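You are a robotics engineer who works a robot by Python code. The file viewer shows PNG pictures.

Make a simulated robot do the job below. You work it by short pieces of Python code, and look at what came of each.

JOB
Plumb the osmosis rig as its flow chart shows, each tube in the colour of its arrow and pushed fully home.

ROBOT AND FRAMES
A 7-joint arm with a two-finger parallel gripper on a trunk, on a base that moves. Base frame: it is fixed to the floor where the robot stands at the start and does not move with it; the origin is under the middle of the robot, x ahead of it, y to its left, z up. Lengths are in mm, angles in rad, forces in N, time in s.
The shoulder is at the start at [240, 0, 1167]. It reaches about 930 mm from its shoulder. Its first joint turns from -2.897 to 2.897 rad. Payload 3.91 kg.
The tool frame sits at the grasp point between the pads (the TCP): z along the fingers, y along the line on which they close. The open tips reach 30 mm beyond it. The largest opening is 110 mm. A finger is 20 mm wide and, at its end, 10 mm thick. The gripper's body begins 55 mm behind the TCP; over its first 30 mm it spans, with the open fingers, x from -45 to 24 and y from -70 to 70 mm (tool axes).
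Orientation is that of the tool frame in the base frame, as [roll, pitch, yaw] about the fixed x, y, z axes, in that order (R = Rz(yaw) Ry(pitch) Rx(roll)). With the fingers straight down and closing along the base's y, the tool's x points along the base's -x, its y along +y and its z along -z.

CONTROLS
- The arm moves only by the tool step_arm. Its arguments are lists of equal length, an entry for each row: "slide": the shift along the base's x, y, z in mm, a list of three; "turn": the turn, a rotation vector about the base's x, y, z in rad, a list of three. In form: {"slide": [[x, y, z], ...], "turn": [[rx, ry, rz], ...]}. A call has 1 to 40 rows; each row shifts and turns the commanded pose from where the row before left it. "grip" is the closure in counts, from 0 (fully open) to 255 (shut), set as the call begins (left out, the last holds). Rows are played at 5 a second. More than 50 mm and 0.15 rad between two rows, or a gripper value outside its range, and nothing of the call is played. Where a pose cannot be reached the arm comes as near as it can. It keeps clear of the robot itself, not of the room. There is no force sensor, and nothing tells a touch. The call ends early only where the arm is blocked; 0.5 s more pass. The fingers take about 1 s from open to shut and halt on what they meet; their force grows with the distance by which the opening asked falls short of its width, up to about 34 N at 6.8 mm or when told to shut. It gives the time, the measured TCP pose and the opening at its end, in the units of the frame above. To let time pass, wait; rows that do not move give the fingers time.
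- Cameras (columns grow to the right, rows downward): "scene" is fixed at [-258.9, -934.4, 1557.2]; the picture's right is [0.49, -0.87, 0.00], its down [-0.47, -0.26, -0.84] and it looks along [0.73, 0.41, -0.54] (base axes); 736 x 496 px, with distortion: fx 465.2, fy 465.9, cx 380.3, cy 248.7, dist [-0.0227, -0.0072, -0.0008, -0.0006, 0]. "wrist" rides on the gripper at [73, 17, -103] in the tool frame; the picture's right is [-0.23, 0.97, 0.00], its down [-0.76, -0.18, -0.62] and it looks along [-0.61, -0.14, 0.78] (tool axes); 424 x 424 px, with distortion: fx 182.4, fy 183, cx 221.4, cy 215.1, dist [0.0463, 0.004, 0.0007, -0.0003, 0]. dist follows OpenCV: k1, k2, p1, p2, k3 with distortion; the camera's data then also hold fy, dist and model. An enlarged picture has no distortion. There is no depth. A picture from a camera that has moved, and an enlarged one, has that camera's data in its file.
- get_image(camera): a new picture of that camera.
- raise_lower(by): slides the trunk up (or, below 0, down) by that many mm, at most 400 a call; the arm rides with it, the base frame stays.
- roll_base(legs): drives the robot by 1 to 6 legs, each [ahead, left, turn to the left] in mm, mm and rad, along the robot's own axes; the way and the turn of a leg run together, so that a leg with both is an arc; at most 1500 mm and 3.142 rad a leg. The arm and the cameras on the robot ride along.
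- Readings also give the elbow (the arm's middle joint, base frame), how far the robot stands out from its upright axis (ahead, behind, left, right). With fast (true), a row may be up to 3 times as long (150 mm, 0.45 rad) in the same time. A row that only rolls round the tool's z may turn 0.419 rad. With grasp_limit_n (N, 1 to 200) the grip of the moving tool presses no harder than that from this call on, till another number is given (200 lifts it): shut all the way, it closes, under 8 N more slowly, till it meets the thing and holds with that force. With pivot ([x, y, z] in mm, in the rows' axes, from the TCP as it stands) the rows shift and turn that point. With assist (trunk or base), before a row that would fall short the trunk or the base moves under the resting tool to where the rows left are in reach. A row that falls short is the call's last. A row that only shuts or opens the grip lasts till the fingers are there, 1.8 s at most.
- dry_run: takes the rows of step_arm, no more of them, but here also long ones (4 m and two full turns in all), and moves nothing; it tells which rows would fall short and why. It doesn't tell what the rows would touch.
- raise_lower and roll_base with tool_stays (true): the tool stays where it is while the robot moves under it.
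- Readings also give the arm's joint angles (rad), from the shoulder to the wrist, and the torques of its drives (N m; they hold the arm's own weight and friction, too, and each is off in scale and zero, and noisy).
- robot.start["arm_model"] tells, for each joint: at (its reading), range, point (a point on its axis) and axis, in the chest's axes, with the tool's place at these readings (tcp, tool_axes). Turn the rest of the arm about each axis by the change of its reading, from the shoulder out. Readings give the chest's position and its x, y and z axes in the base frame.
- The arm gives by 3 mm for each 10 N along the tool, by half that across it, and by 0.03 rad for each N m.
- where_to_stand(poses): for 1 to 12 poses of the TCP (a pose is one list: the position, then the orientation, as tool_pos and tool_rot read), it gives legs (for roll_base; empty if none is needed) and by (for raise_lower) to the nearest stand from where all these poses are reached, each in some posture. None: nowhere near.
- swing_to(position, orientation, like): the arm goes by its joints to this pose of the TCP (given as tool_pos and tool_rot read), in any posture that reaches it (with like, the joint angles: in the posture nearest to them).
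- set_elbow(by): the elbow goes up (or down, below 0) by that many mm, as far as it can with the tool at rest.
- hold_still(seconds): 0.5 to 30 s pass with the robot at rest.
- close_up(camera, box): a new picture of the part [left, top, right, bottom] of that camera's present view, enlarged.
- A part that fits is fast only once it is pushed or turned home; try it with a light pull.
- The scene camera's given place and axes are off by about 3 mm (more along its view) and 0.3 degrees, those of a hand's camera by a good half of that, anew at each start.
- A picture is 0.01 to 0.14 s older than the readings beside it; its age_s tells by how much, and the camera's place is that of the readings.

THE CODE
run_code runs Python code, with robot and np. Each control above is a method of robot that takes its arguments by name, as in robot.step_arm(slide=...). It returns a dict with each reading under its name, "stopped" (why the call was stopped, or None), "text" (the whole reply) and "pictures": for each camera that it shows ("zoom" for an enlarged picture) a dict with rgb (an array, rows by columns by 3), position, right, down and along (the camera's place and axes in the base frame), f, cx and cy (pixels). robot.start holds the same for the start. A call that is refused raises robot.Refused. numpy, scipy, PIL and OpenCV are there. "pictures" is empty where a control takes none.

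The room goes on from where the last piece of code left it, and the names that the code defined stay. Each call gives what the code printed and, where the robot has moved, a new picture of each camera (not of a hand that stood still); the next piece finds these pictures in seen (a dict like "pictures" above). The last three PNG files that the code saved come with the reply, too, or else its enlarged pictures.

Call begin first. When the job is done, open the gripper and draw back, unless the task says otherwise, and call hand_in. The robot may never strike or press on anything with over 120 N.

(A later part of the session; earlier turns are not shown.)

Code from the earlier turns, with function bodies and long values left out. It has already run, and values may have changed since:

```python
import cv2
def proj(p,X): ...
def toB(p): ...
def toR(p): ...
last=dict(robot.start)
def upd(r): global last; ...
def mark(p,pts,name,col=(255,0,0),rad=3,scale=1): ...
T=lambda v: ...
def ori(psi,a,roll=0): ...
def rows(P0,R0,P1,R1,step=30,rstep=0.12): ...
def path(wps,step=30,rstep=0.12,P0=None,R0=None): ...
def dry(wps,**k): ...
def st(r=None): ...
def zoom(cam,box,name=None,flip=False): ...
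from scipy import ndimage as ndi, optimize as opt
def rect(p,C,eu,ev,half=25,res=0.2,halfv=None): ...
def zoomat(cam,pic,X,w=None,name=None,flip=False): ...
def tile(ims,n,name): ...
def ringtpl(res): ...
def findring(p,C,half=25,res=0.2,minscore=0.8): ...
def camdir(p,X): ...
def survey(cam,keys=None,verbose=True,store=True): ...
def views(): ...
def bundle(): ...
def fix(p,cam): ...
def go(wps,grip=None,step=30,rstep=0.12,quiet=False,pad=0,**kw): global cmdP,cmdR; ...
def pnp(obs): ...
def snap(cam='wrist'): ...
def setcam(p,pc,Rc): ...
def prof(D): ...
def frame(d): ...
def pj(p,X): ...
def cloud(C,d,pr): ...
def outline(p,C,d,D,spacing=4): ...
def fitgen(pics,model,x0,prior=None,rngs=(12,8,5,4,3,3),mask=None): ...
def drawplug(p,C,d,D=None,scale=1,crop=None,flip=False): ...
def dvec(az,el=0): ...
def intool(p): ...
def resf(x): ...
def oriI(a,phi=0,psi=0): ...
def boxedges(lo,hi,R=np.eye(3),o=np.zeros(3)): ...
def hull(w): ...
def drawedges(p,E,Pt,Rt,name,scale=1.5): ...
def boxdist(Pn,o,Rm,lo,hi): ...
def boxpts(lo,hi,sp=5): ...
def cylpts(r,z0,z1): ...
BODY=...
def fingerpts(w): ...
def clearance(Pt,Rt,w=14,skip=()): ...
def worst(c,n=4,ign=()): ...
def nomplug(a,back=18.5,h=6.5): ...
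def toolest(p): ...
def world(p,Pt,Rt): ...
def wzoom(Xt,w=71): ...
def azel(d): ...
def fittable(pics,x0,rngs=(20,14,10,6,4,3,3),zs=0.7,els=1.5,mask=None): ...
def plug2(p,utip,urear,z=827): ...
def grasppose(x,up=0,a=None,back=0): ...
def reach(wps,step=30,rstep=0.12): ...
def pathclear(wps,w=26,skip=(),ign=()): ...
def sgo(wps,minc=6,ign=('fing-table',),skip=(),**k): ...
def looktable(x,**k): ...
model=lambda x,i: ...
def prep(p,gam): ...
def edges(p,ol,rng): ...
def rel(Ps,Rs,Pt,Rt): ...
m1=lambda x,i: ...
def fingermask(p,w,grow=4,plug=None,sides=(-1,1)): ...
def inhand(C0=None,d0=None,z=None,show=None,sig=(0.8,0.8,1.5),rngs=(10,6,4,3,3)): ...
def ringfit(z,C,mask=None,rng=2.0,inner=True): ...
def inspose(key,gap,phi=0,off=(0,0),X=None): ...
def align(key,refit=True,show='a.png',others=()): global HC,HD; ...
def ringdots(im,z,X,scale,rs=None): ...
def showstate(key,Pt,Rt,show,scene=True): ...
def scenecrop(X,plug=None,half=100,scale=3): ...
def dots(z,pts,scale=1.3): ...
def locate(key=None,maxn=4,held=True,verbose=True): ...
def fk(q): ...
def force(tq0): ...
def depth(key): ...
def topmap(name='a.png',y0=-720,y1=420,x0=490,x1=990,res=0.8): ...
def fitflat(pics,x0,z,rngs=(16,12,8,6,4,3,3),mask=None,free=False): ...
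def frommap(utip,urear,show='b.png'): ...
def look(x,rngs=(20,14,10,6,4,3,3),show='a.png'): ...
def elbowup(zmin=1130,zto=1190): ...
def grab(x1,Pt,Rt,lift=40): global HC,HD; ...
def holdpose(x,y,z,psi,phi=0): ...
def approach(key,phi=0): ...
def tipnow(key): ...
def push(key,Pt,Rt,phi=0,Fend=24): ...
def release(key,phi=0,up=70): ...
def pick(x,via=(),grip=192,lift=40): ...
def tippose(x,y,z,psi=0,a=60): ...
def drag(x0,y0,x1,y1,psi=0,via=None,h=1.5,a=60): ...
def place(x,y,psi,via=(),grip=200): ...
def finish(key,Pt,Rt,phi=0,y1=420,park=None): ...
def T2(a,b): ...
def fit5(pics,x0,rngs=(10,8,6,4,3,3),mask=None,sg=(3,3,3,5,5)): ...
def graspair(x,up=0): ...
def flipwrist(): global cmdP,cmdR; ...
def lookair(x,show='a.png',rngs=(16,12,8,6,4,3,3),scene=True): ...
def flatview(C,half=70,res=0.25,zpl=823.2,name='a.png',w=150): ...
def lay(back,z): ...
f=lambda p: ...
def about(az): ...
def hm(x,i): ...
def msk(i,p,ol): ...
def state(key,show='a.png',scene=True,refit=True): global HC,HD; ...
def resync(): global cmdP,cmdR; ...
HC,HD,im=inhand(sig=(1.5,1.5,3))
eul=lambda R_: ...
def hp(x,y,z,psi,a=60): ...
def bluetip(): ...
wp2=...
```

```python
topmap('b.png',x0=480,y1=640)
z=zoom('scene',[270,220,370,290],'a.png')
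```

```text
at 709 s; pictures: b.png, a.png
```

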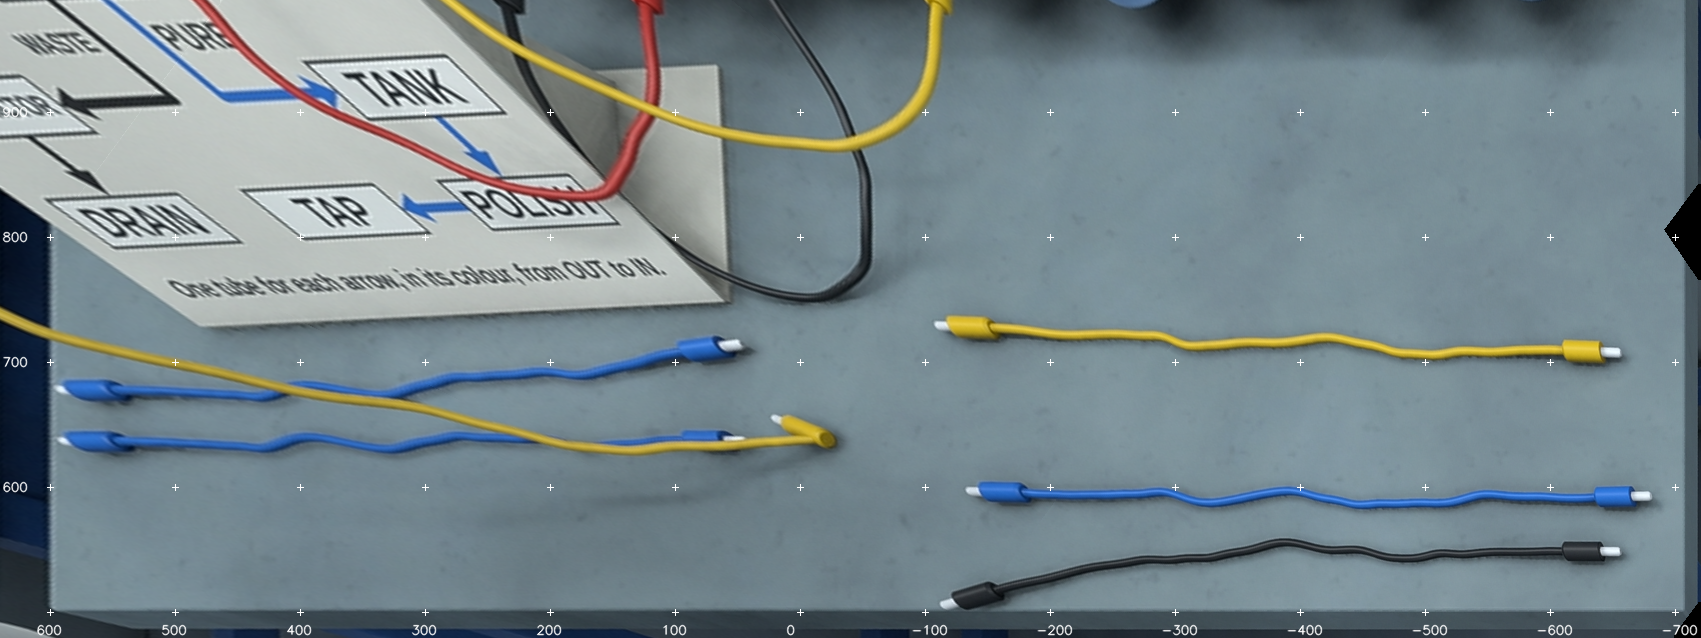

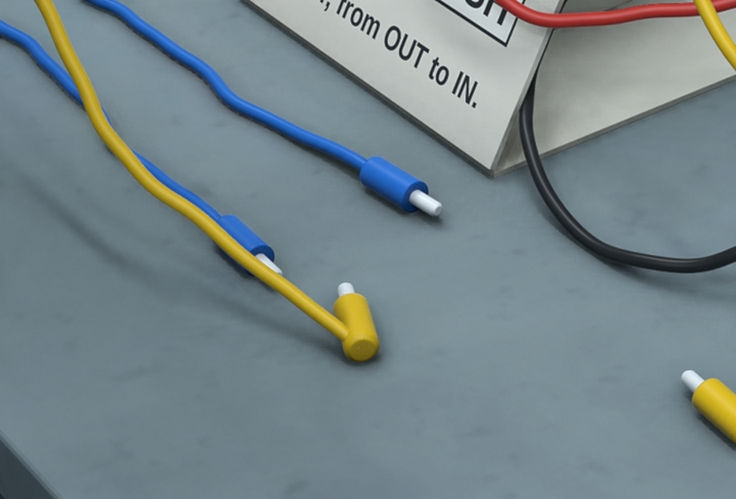

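```python
sgo([hp(640,160,1260,45,45),hp(670,60,1365,30,35),hp(675,-30,1365,30,35)],step=12,rstep=0.06,pad=1)
upd(robot.hold_still(seconds=4))
topmap('b.png',x0=480,y1=640)
```

```text
clear [('fing-chart', 240.9), ('fing-strut', 245.7), ('body-chart', 259.9), ('fing-plugs', 273.5)]
t=716.8 tcp(rig) [ 647.83  -45.   1372.8 ] psi 29.80 a 35.28 w 12.3 q [-1.38  1.98  0.72  2.08 -1.41 -1.83 -1.24] elb [ 326.22  142.03 1320.8 ]
   dev [ 1.94  2.04 -3.03] rot mrad [-2.75  4.1  -3.49]
at 721 s; pictures: scene, wrist, b.png
```

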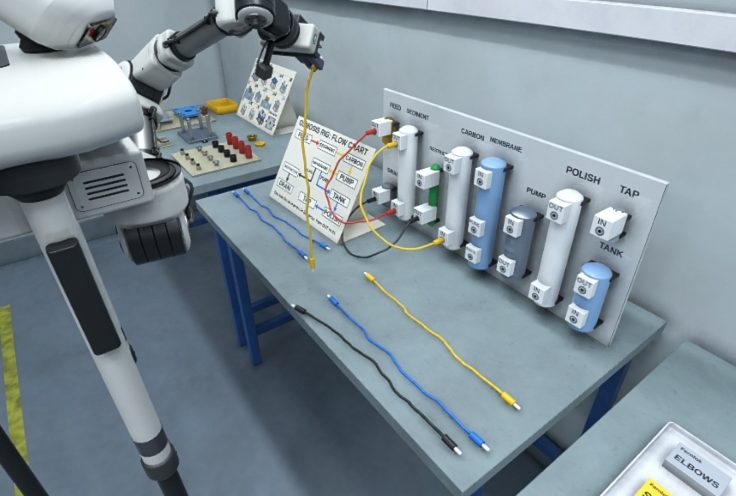

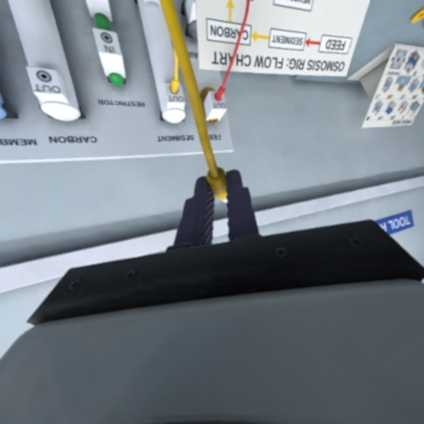

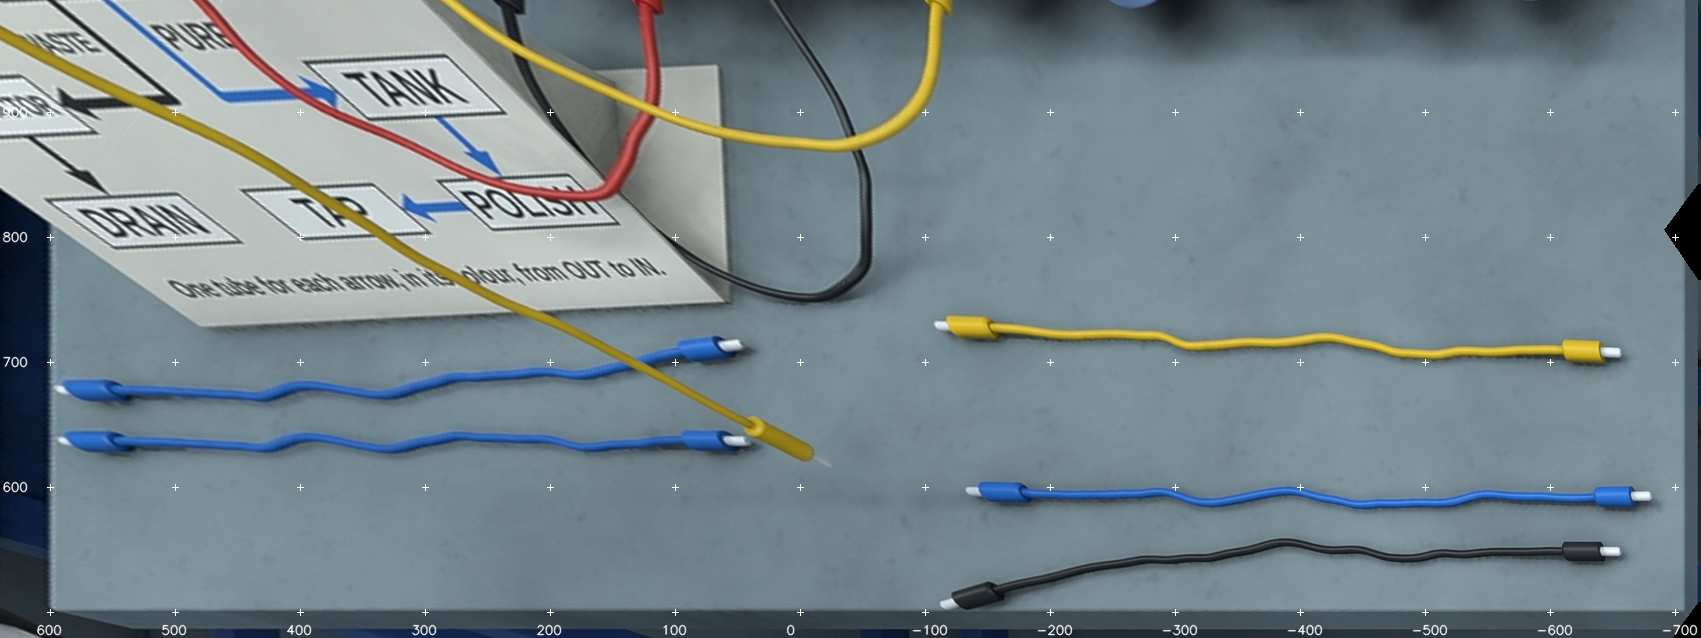

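```python
sgo([hp(672,-10,1342,30,35),hp(668,110,1308,30,35),hp(645,225,1245,45,45),hp(615,360,1125,70,55)],step=12,rstep=0.06,pad=2)
upd(robot.hold_still(seconds=1))
topmap('b.png',x0=480,y1=640)
```

```text
clear [('fing-chart', 242.2), ('fing-strut', 248.3), ('body-chart', 261.3), ('fing-plugs', 273.1)]
t=729.6 tcp(rig) [ 605.2   335.17 1143.5 ] psi 70.04 a 55.51 w 12.3 q [-1.71  1.62  1.2   1.68 -1.1  -1.69 -1.08] elb [ 231.76  189.22 1181.8 ]
   dev [-0.41  1.54 -3.21] rot mrad [-7.88  4.26  0.77]
at 732 s; pictures: scene, wrist, b.png
```

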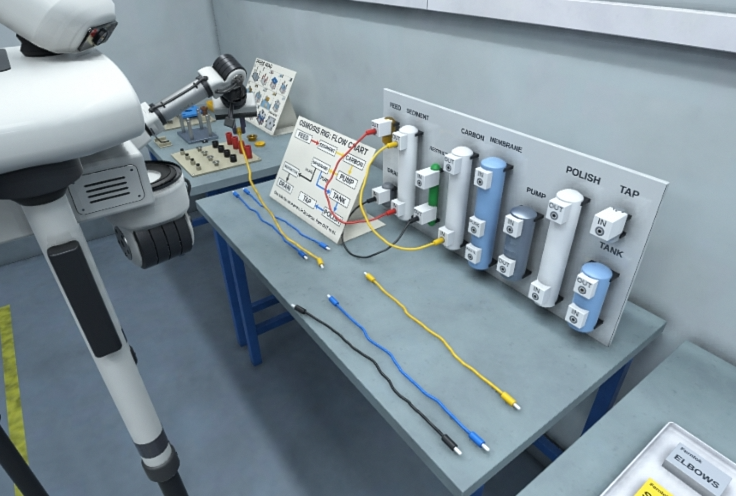

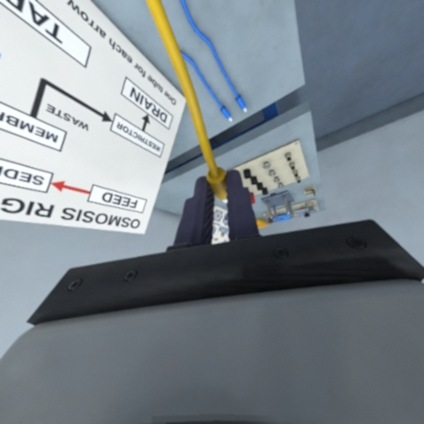

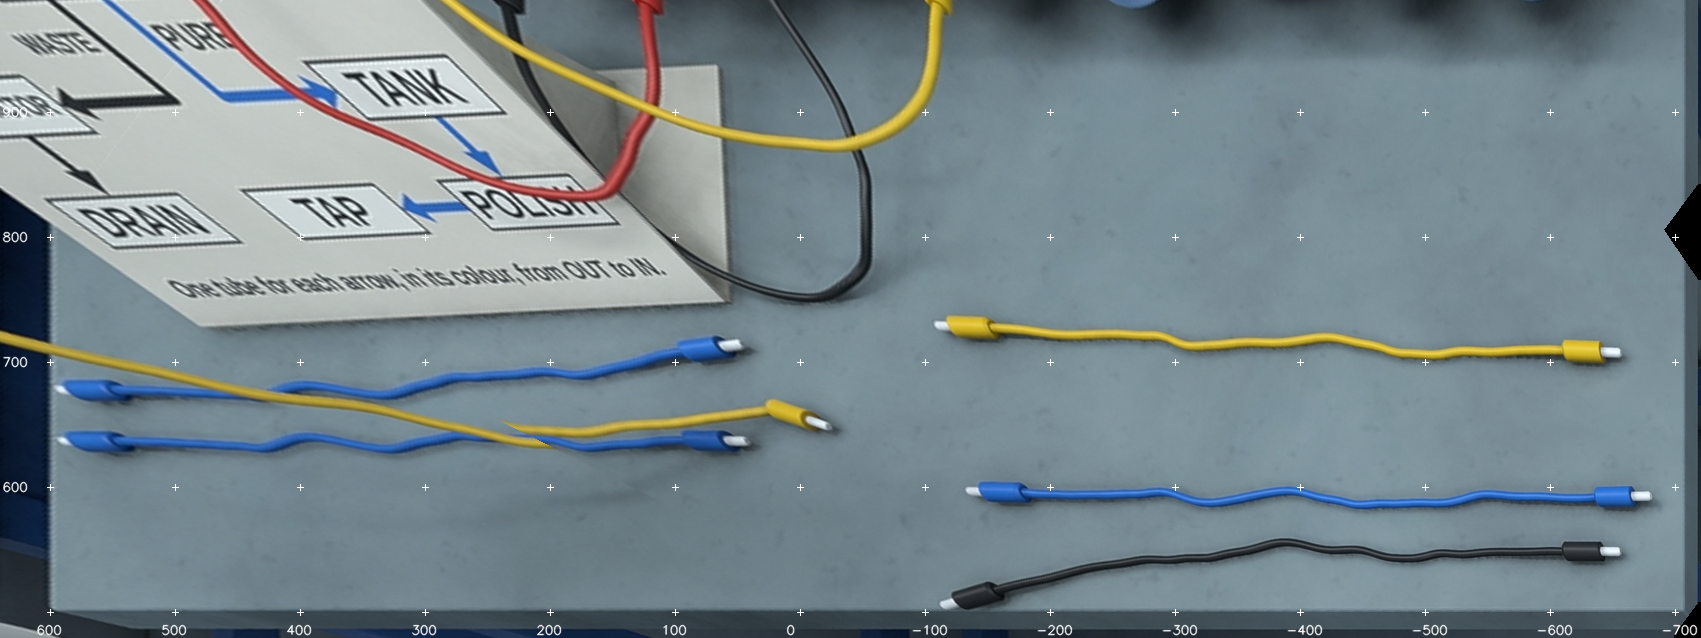

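```python
sgo([hp(555,345,1125,65,55)],step=8,rstep=0.06,pad=2)
upd(robot.hold_still(seconds=2))
topmap('b.png',x0=480,y1=640)
```

```text
clear [('fing-chart', 242.2), ('fing-strut', 248.3), ('body-chart', 261.3), ('body-strut', 287.9)]
t=734.5 tcp(rig) [ 545.46  317.99 1144.7 ] psi 65.35 a 55.11 w 12.3 q [-1.88  1.58  1.15  1.87 -1.15 -1.68 -1.01] elb [ 166.11  182.76 1171.2 ]
   dev [ 2.11 -1.56 -2.01] rot mrad [-1.14  1.97  6.04]
at 737 s; pictures: scene, wrist, b.png
```

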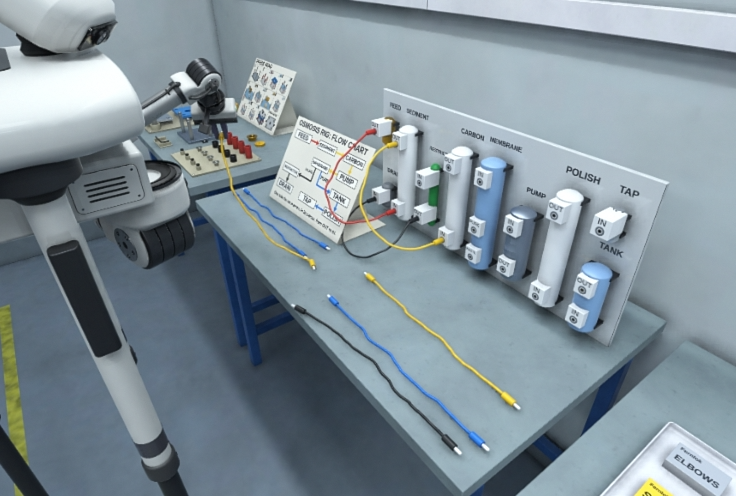

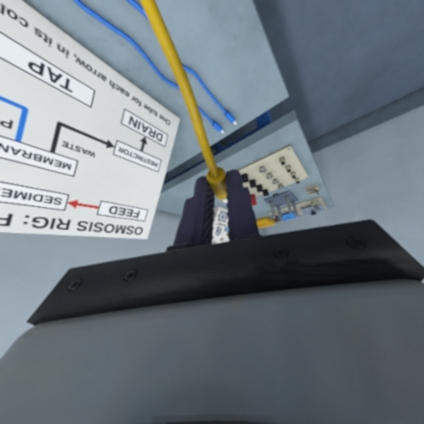

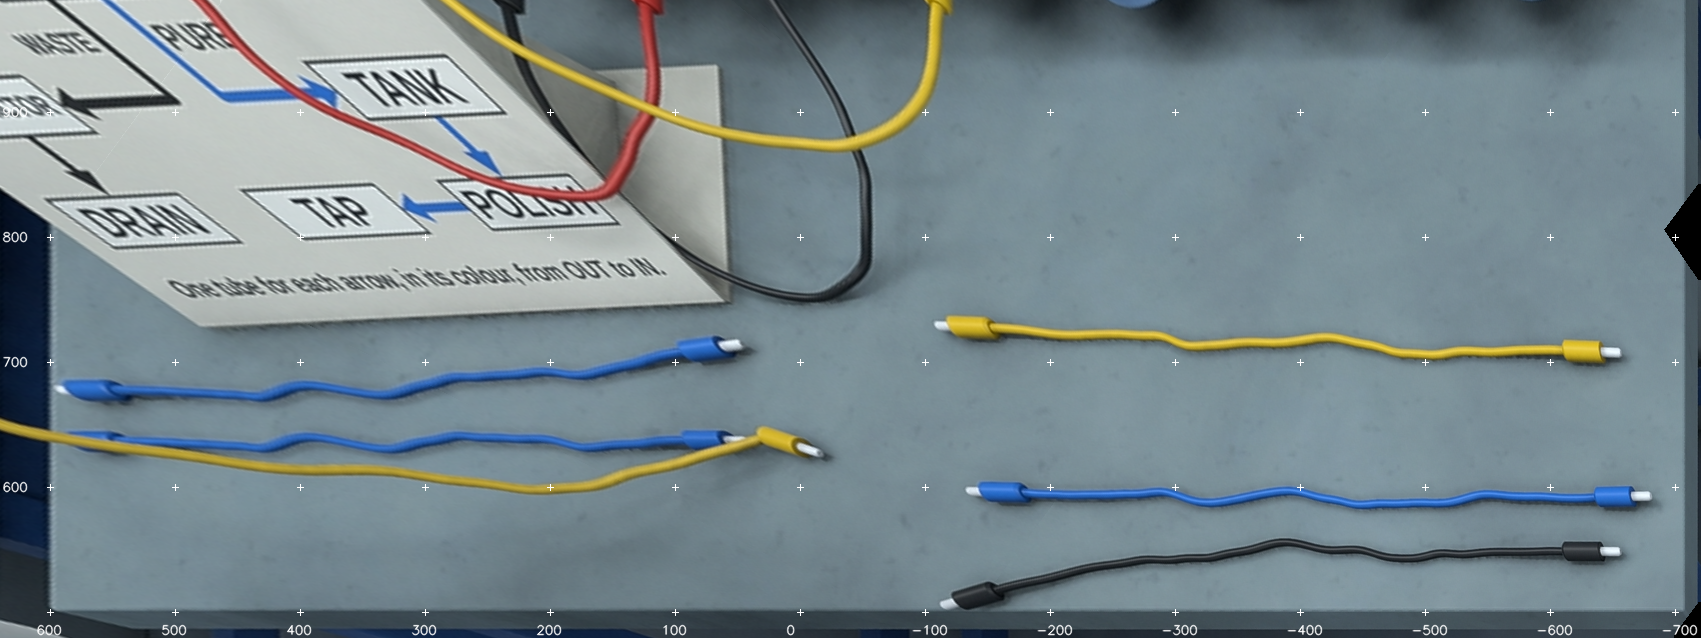

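```python
sgo([hp(525,345,1125,65,55),hp(535,440,1040,75,60)],step=10,rstep=0.06,pad=2)
upd(robot.hold_still(seconds=1.5))
topmap('b.png',x0=480,y1=640)
```

```text
clear [('fing-strut', 265.7), ('fing-chart', 265.8), ('body-strut', 278.4), ('cam-table', 279.0)]
t=740.2 tcp(rig) [ 529.94  413.73 1061.2 ] psi 75.19 a 60.49 w 12.3 q [-1.84  1.49  1.28  1.58 -1.05 -1.58 -0.96] elb [ 184.95  186.13 1137.1 ]
   dev [ 1.47 -1.11 -2.87] rot mrad [-7.05  6.91  3.37]
at 742 s; pictures: scene, wrist, b.png
```

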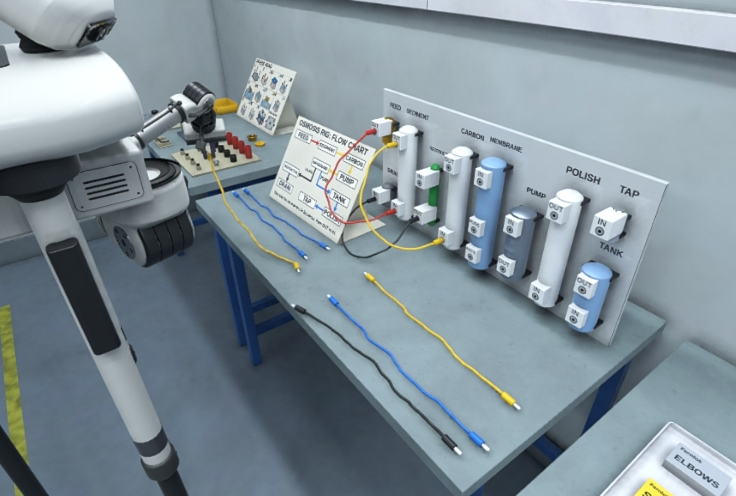

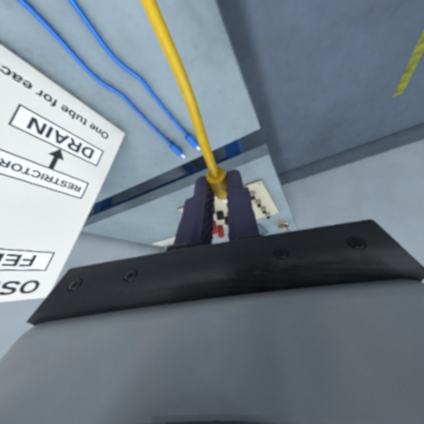

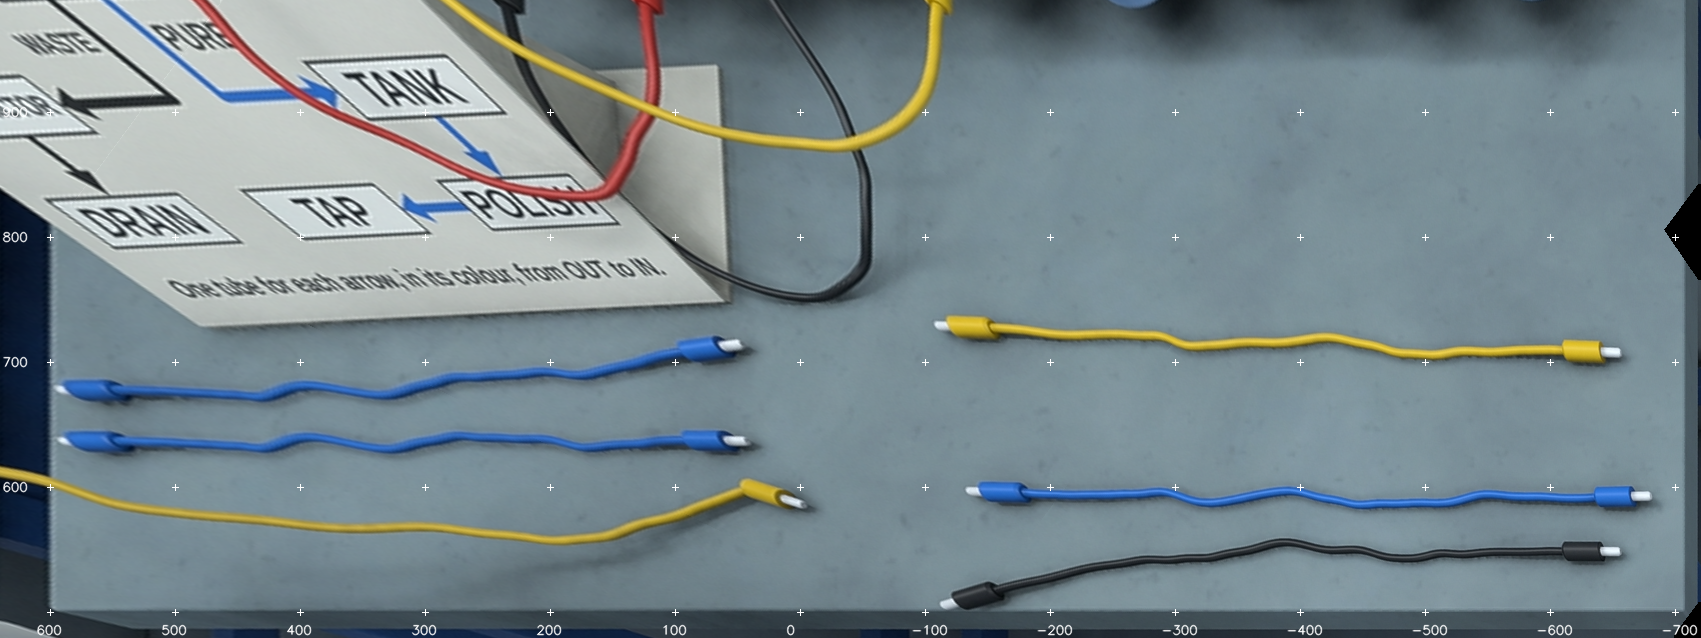

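```python
sgo([hp(565,505,950,85,60),hp(594,548,880,90,60)],step=12,rstep=0.06,pad=1)
place(598,570,90)
topmap('b.png',x0=480,y1=640)
```

```text
clear [('cam-table', 119.0), ('body-table', 119.7), ('body-chart', 126.9), ('fing-chart', 133.2)]
t=746.0 tcp(rig) [594.5  520.09 901.8 ] psi 89.77 a 60.43 w 12.3 q [-1.44  1.35  1.36  0.81 -0.84 -1.27 -0.99] elb [ 326.6   173.98 1087.5 ]
   dev [ 0.31 -1.92 -2.27] rot mrad [-7.6  -3.11 -3.99]
clear [('cam-table', 89.0), ('body-table', 89.7), ('body-chart', 108.0), ('wrist-table', 117.1)]
t=749.0 tcp(rig) [598.44 543.45 870.8 ] psi 89.77 a 60.43 w 12.3 q [-1.23  1.59  2.37  0.51 -1.88 -0.87 -0.93] elb [ 390.88  159.95 1146.9 ]
   dev [ 0.25 -0.56 -3.27]
t=752.8 tcp(rig) [598.31 544.48 933.3 ] psi 90.21 a 60.03 w 23.2 q [-1.3   1.68  2.18  0.6  -1.71 -1.   -0.95] elb [ 373.07  167.42 1175.2 ]
   dev [ 0.54 -0.55 -1.83] rot mrad [-8.12  0.83 -0.67]
at 753 s; pictures: scene, wrist, b.png
```

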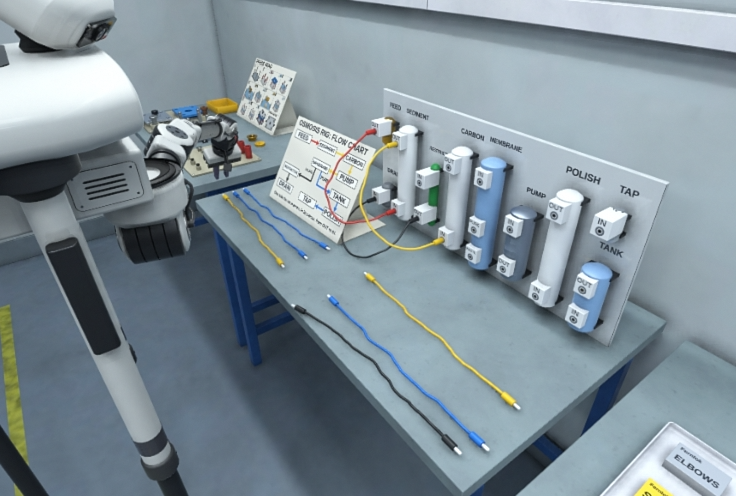

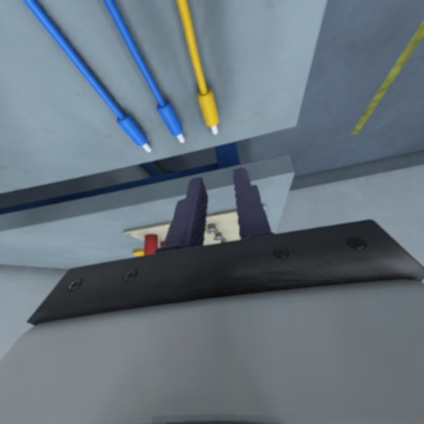

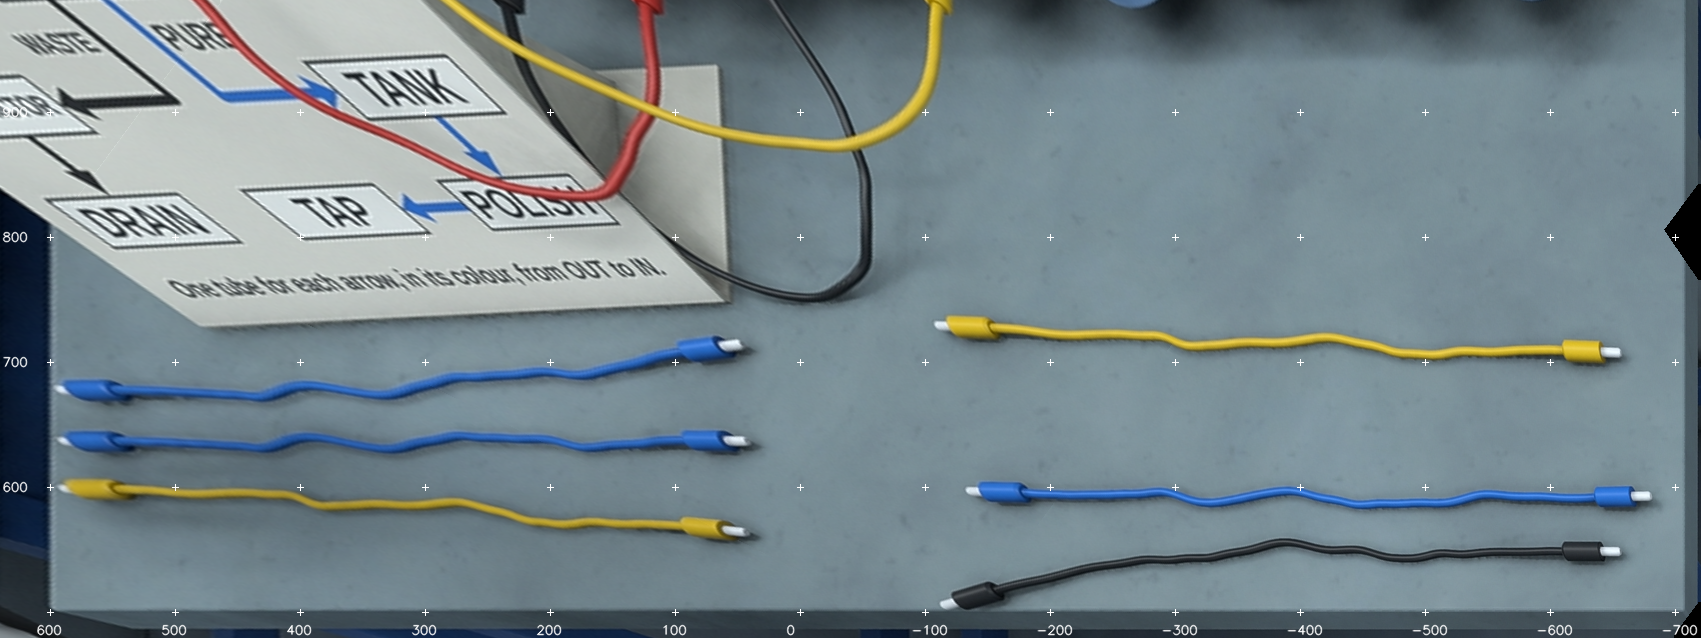

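```python
sgo([(toB([590,480,1080]),ori(80,60)),(toB([600,200,1170]),ori(45,60)),(toB([620,-170,1200]),ori(0,60))],step=35,pad=1)
resync()
print(last['robot x, y, heading'])
```

```text
clear [('body-chart', 137.7), ('fing-chart', 147.2), ('cam-table', 149.2), ('body-table', 150.3)]
t=758.5 tcp(rig) [ 619.73 -172.47 1197.5 ] psi -0.05 a 60.32 w 23.2 q [-1.3   1.9   0.96  2.33 -1.76 -1.54 -1.16] elb [ 362.87  143.39 1290.5 ]
   dev [-0.27 -2.47 -2.5 ] rot mrad [ 4.86  5.59 -0.81]
t=758.5 tcp(rig) [ 619.73 -172.47 1197.5 ] psi -0.05 a 60.32 w 23.2 q [-1.3   1.9   0.96  2.33 -1.76 -1.54 -1.16] elb [ 362.87  143.39 1290.5 ]
base [   5.11 -170.23    0.  ] -0.0040000000000000036 chest [ 145.57 -168.47 1156.7 ]
[-63.8, -157.9, -0.418]
at 758 s; pictures: scene, wrist
```

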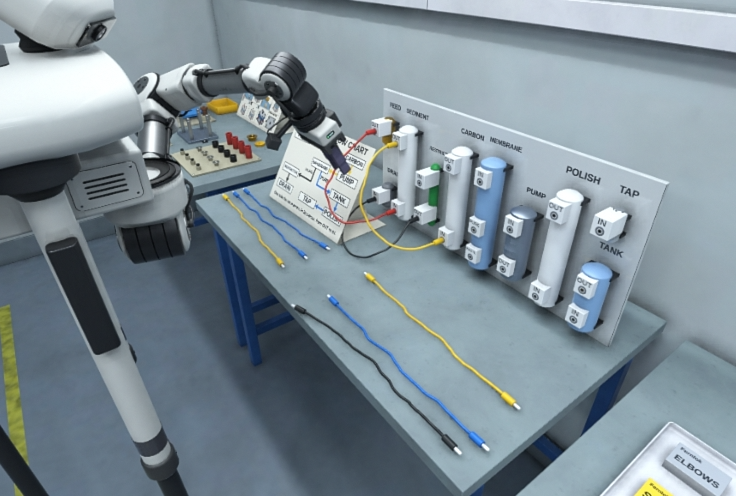

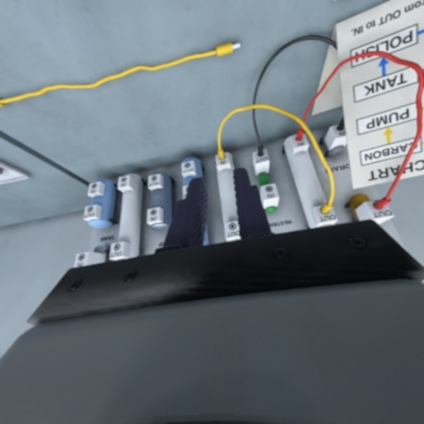

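```python
from scipy.interpolate import CubicSpline
from scipy.ndimage import map_coordinates
def spl(P,n=60):
    P=np.array(P,float); s=np.r_[0,np.cumsum(np.linalg.norm(np.diff(P,axis=0),axis=1))]; return CubicSpline(s,P)(np.linspace(0,s[-1],n))
def cmask(rgb,col):
    h=cv2.cvtColor(rgb,cv2.COLOR_RGB2HSV).astype(int); H,S_,V=h[...,0],h[...,1],h[...,2]
    return {'y':(H>18)&(H<35)&(S_>110)&(V>70),'r':((H<8)|(H>168))&(S_>110)&(V>60),'b':(H>100)&(H<118)&(S_>165)&(V>70),'k':(V<70)}[col]
def fitcurve(views,col,P0,L=456,name='a.png'):
    P0=np.array(P0,float); D=[]
    for v in views:
        m=cmask(v['rgb'],col).astype('u1'); D.append(cv2.distanceTransform(1-m,cv2.DIST_L2,5)-cv2.distanceTransform(m,cv2.DIST_L2,5)+3)
    def pts(x): return spl(np.vstack([P0[0],x.reshape(-1,3),P0[-1]]))
    def res(x):
        X=pts(x); out=[]; XB=np.array([toB(q) for q in X])
        for v,d in zip(views,D):
            u=proj(v,XB); k=np.linalg.norm(XB-v['position'],axis=1)/v['f']; out+=list(map_coordinates(d,u.T[::-1],order=1,mode='nearest').clip(0)*k/3)
        seg=np.linalg.norm(np.diff(np.vstack([P0[0],x.reshape(-1,3),P0[-1]]),axis=0),axis=1)
        return np.r_[out,(np.linalg.norm(np.diff(X,axis=0),axis=1).sum()-L)/4,(seg-seg.mean())/5,np.diff(X,2,axis=0).ravel()*0.5]
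    x=spl(P0,8)[1:-1].ravel()
    for fs in (8,2): x=opt.least_squares(res,x,loss='soft_l1',f_scale=fs,diff_step=1e-3).x
    X=pts(x); ims=[]
    for v in views:
        im=v['rgb'].copy()
        for u in proj(v,np.array([toB(q) for q in X])): cv2.circle(im,tuple(int(round(a)) for a in u),1,(255,0,255),-1)
        ims.append(im)
    tile(ims,len(ims),name); return X
vs=[fix(zoom('scene',[310,110,480,270]),'scene'),fix(zoom('wrist',[205,15,424,234]),'wrist')]
TUBES={}
TUBES['yA']=fitcurve(vs,'y',[(884,13,1110),(790,-10,1030),(740,-100,940),(790,-185,900),(884,-197,900)],name='a.png')
TUBES['red']=fitcurve(vs,'r',[(884,113,1120),(790,110,1060),(730,70,980),(790,20,905),(884,13,900)],name='b.png')
for k,X_ in TUBES.items(): print(k,np.round(X_[::5]).astype(int).tolist())
```

```text
yA [[884, 13, 1110], [852, 9, 1090], [823, 0, 1068], [799, -13, 1042], [781, -29, 1011], [767, -49, 982], [753, -82, 968], [747, -118, 961], [762, -142, 939], [789, -159, 915], [820, -176, 900], [854, -189, 896]]
red [[884, 113, 1120], [863, 124, 1088], [836, 131, 1063], [809, 136, 1036], [788, 141, 1002], [771, 139, 966], [752, 111, 950], [740, 76, 939], [755, 64, 909], [786, 56, 884], [820, 37, 884], [856, 18, 895]]
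at 758 s; pictures: a.png, b.png
```

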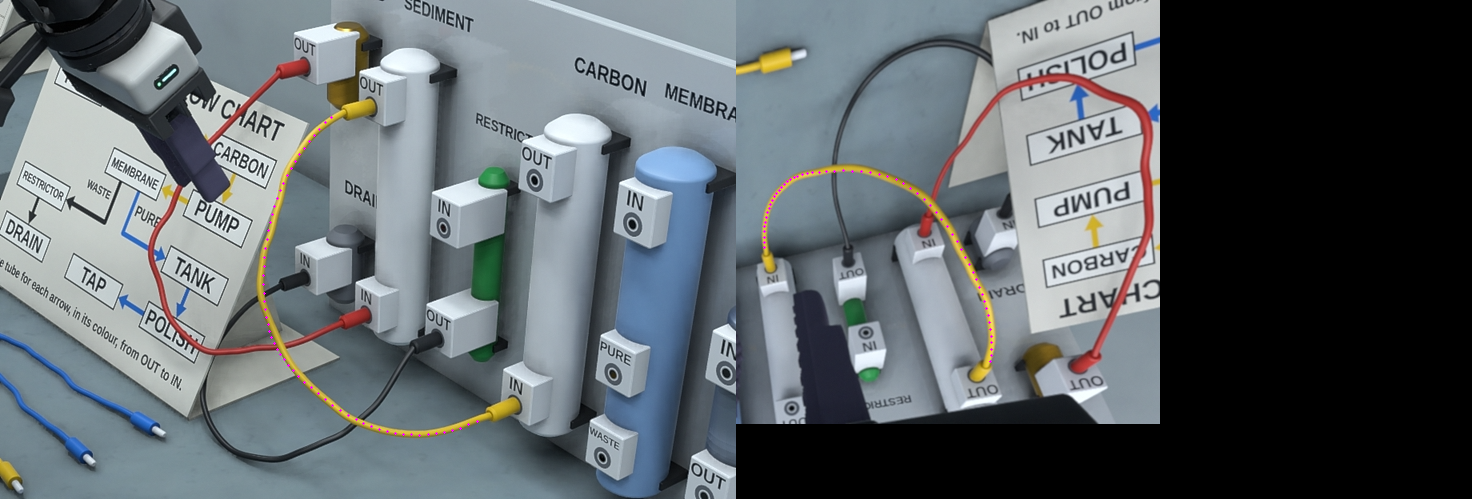

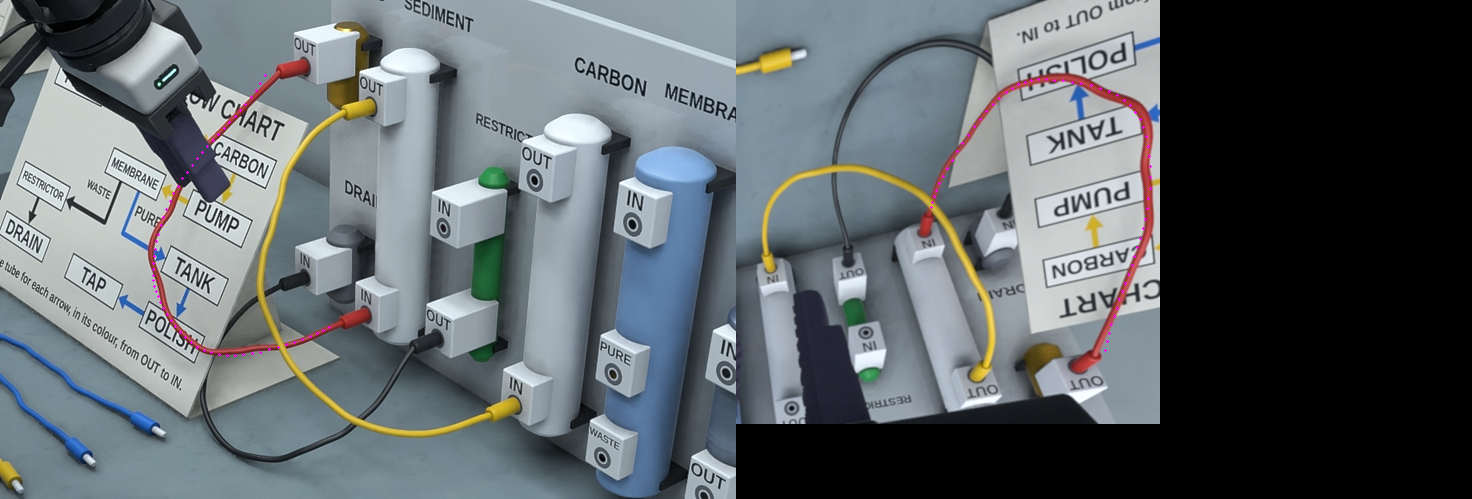

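```python
from scipy.spatial import cKDTree
_clear0=clearance
def clearance(Pt,Rt,w=14,skip=()):
    out=_clear0(Pt,Rt,w,skip)
    for n,pts in list(BODY.items())+[('fing',fingerpts(w))]:
        X=toR(pts@Rt.T+Pt)
        for k,c in TUBES.items():
            if k not in skip: out[n+'-'+k]=cKDTree(c).query(X)[0].min()-3
    return out
print({k:len(v) for k,v in BODY.items()}); print(worst(clearance(*inspose('RES_IN',-15))))
upd(robot.roll_base(legs=[[15,-100,0.004]])); resync()
topmap('b.png',x0=480,y1=640)
x=frommap((1620,552),(1563,551),show='a.png')
```

```text
{'body': 1466, 'cam': 306, 'wrist': 1040}
[('fing-rig', 2.1), ('body-rig', 27.0), ('body-yA', 41.5), ('body-plugs', 42.3)]
t=760.2 tcp(rig) [ 635.71 -267.25 1199.2 ] psi 0.04 a 60.38 w 23.2 q [-1.3   1.9   0.96  2.33 -1.76 -1.54 -1.16] elb [ 381.83   46.31 1292.2 ]
base [  22.69 -260.7     0.  ] -0.0010000000000000009 chest [ 161.64 -266.71 1155.8 ]
scene plug [ 548.1  -642.33  827.    -90.2     0.  ] [(85, 0.3)] init [ 547.56 -641.57  827.    -91.01    0.  ]
at 760 s; pictures: scene, wrist, b.png, a.png
```

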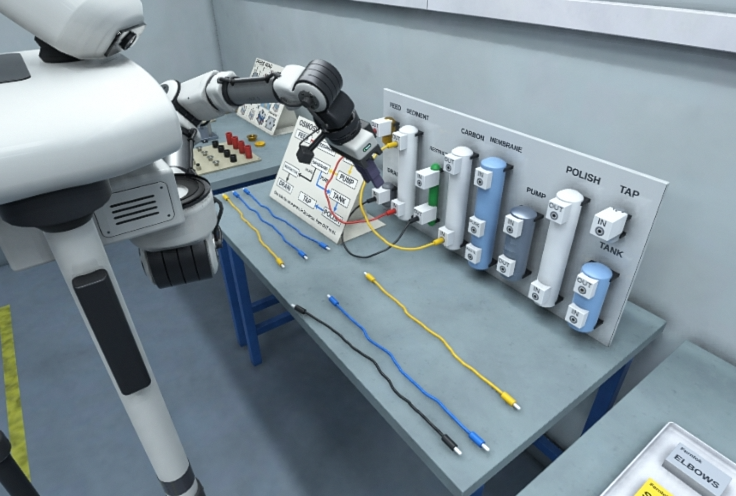

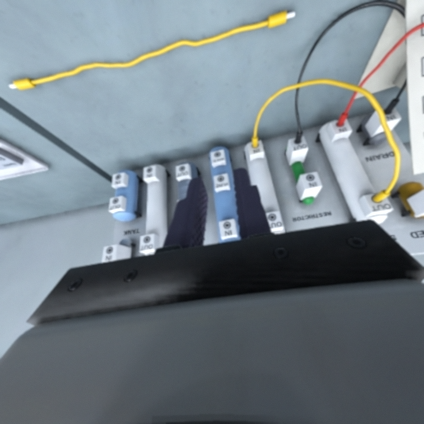

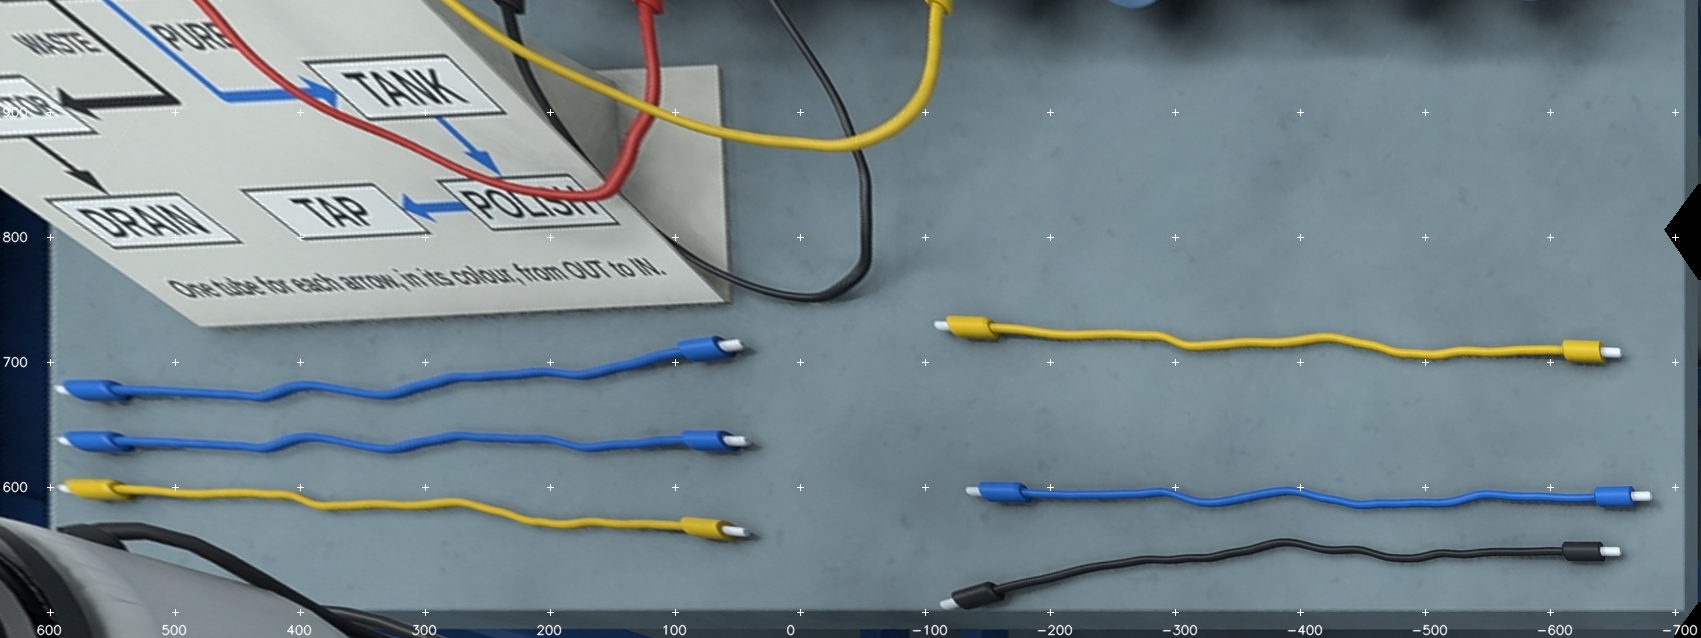

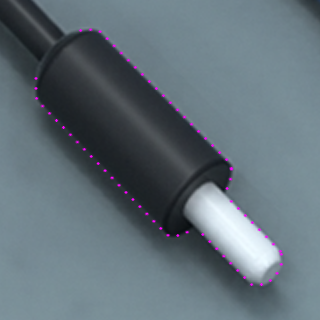

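```python
H0=None
pick(x,via=[(toB([620,-450,1120]),ori(-45,60))])
```

```text
clear [('cam-table', 91.4), ('body-table', 92.1), ('wrist-table', 119.5), ('fing-yA', 260.5)]
t=764.4 tcp(rig) [ 545.86 -612.13  872.9 ] psi -89.92 a 60.09 w 27.5 q [-0.41  1.44  1.81  2.2  -1.17 -0.95 -0.31] elb [ 601.99 -154.7  1104.5 ]
   dev [-2.35 -0.94 -3.58] rot mrad [1.6  1.38 4.95]
t=765.6 tcp(rig) [ 546.26 -613.04  874.  ] psi -89.92 a 60.09 w 27.5 q [-0.34  1.68  1.93  2.2  -1.23 -0.73 -0.43] elb [ 609.61 -179.75 1178.1 ]
   dev [-1.95 -1.85 -2.48]
plug [ 549.06 -642.92  826.3   -90.4     0.  ] [(102, 0.24)] free [ 549.05 -643.08  826.14  -90.39   -0.47] [(99, 0.23)]
plug [ 548.32 -644.28  826.3   -90.29    0.  ] [(96, 0.35)] free [ 548.53 -642.92  827.08  -90.5    -0.46] [(97, 0.21)]
touch F [-0.5  -0.39 -1.13]
width 12.2
t=769.7 tcp(rig) [ 548.54 -618.49  890.9 ] psi -90.35 a 60.03 w 12.2 q [-0.33  1.71  1.89  2.2  -1.29 -0.73 -0.39] elb [ 612.78 -180.   1190.  ]
   dev [-1.33 -1.63 -2.13] rot mrad [2.99 4.46 4.84]
inhand along,up,pitch,y,yaw [-0.51  0.31  1.08  0.2   0.27] [(37, 0.18)]
at 770 s; pictures: scene, wrist, a.png
```

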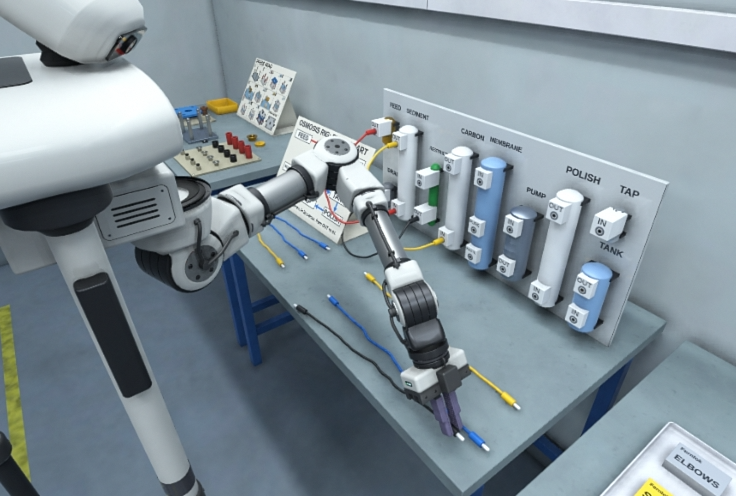

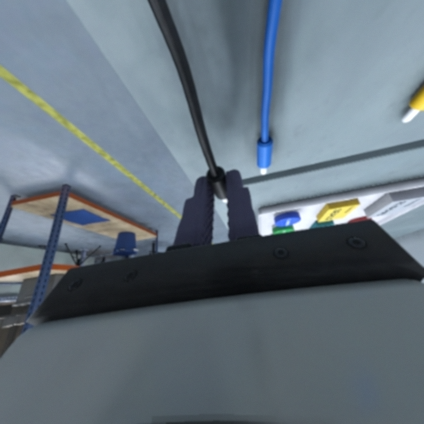

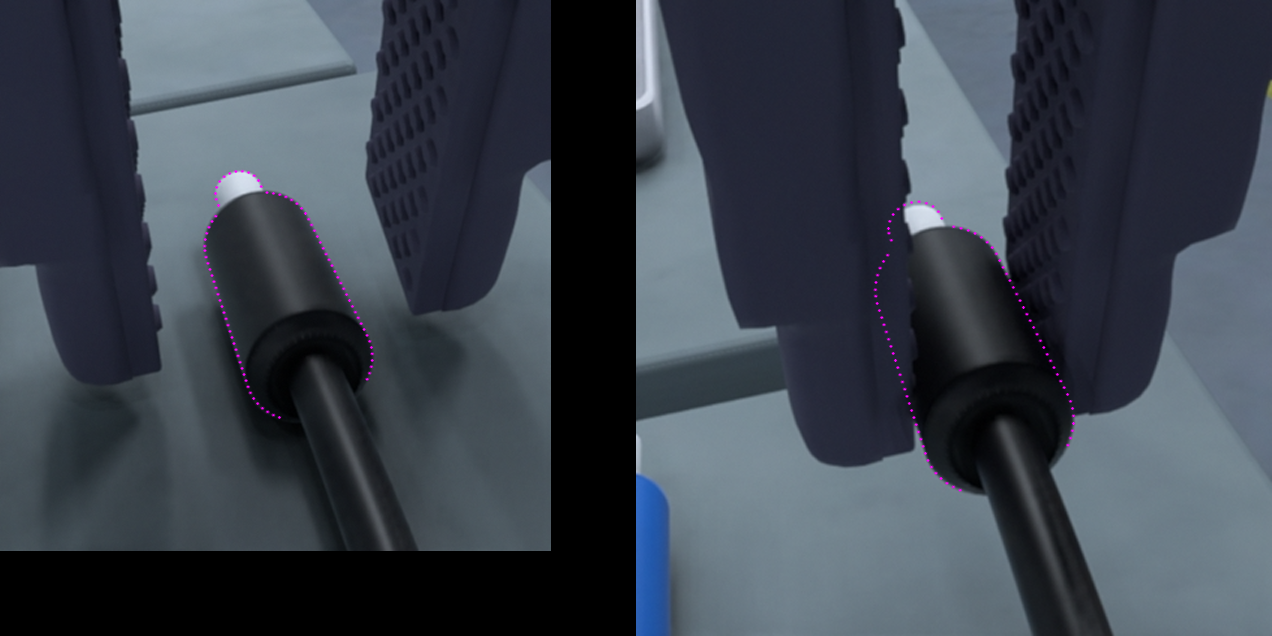

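```python
sgo([hp(550,-630,1000,-85,60),hp(552,-600,1170,-65,55)],step=15,rstep=0.07,pad=1)
topmap('b.png',x0=480,y1=640)
```

```text
clear [('cam-table', 107.7), ('body-table', 108.4), ('wrist-table', 135.8), ('wrist-rig', 319.3)]
t=774.3 tcp(rig) [ 538.92 -575.2  1189.6 ] psi -65.10 a 55.11 w 12.2 q [-0.52  1.88  1.07  2.28 -1.72 -1.28 -0.78] elb [ 568.26 -125.18 1283.1 ]
   dev [-1.22 -0.16 -2.24] rot mrad [ 1.9   0.35 -1.79]
at 776 s; pictures: scene, wrist, b.png
```

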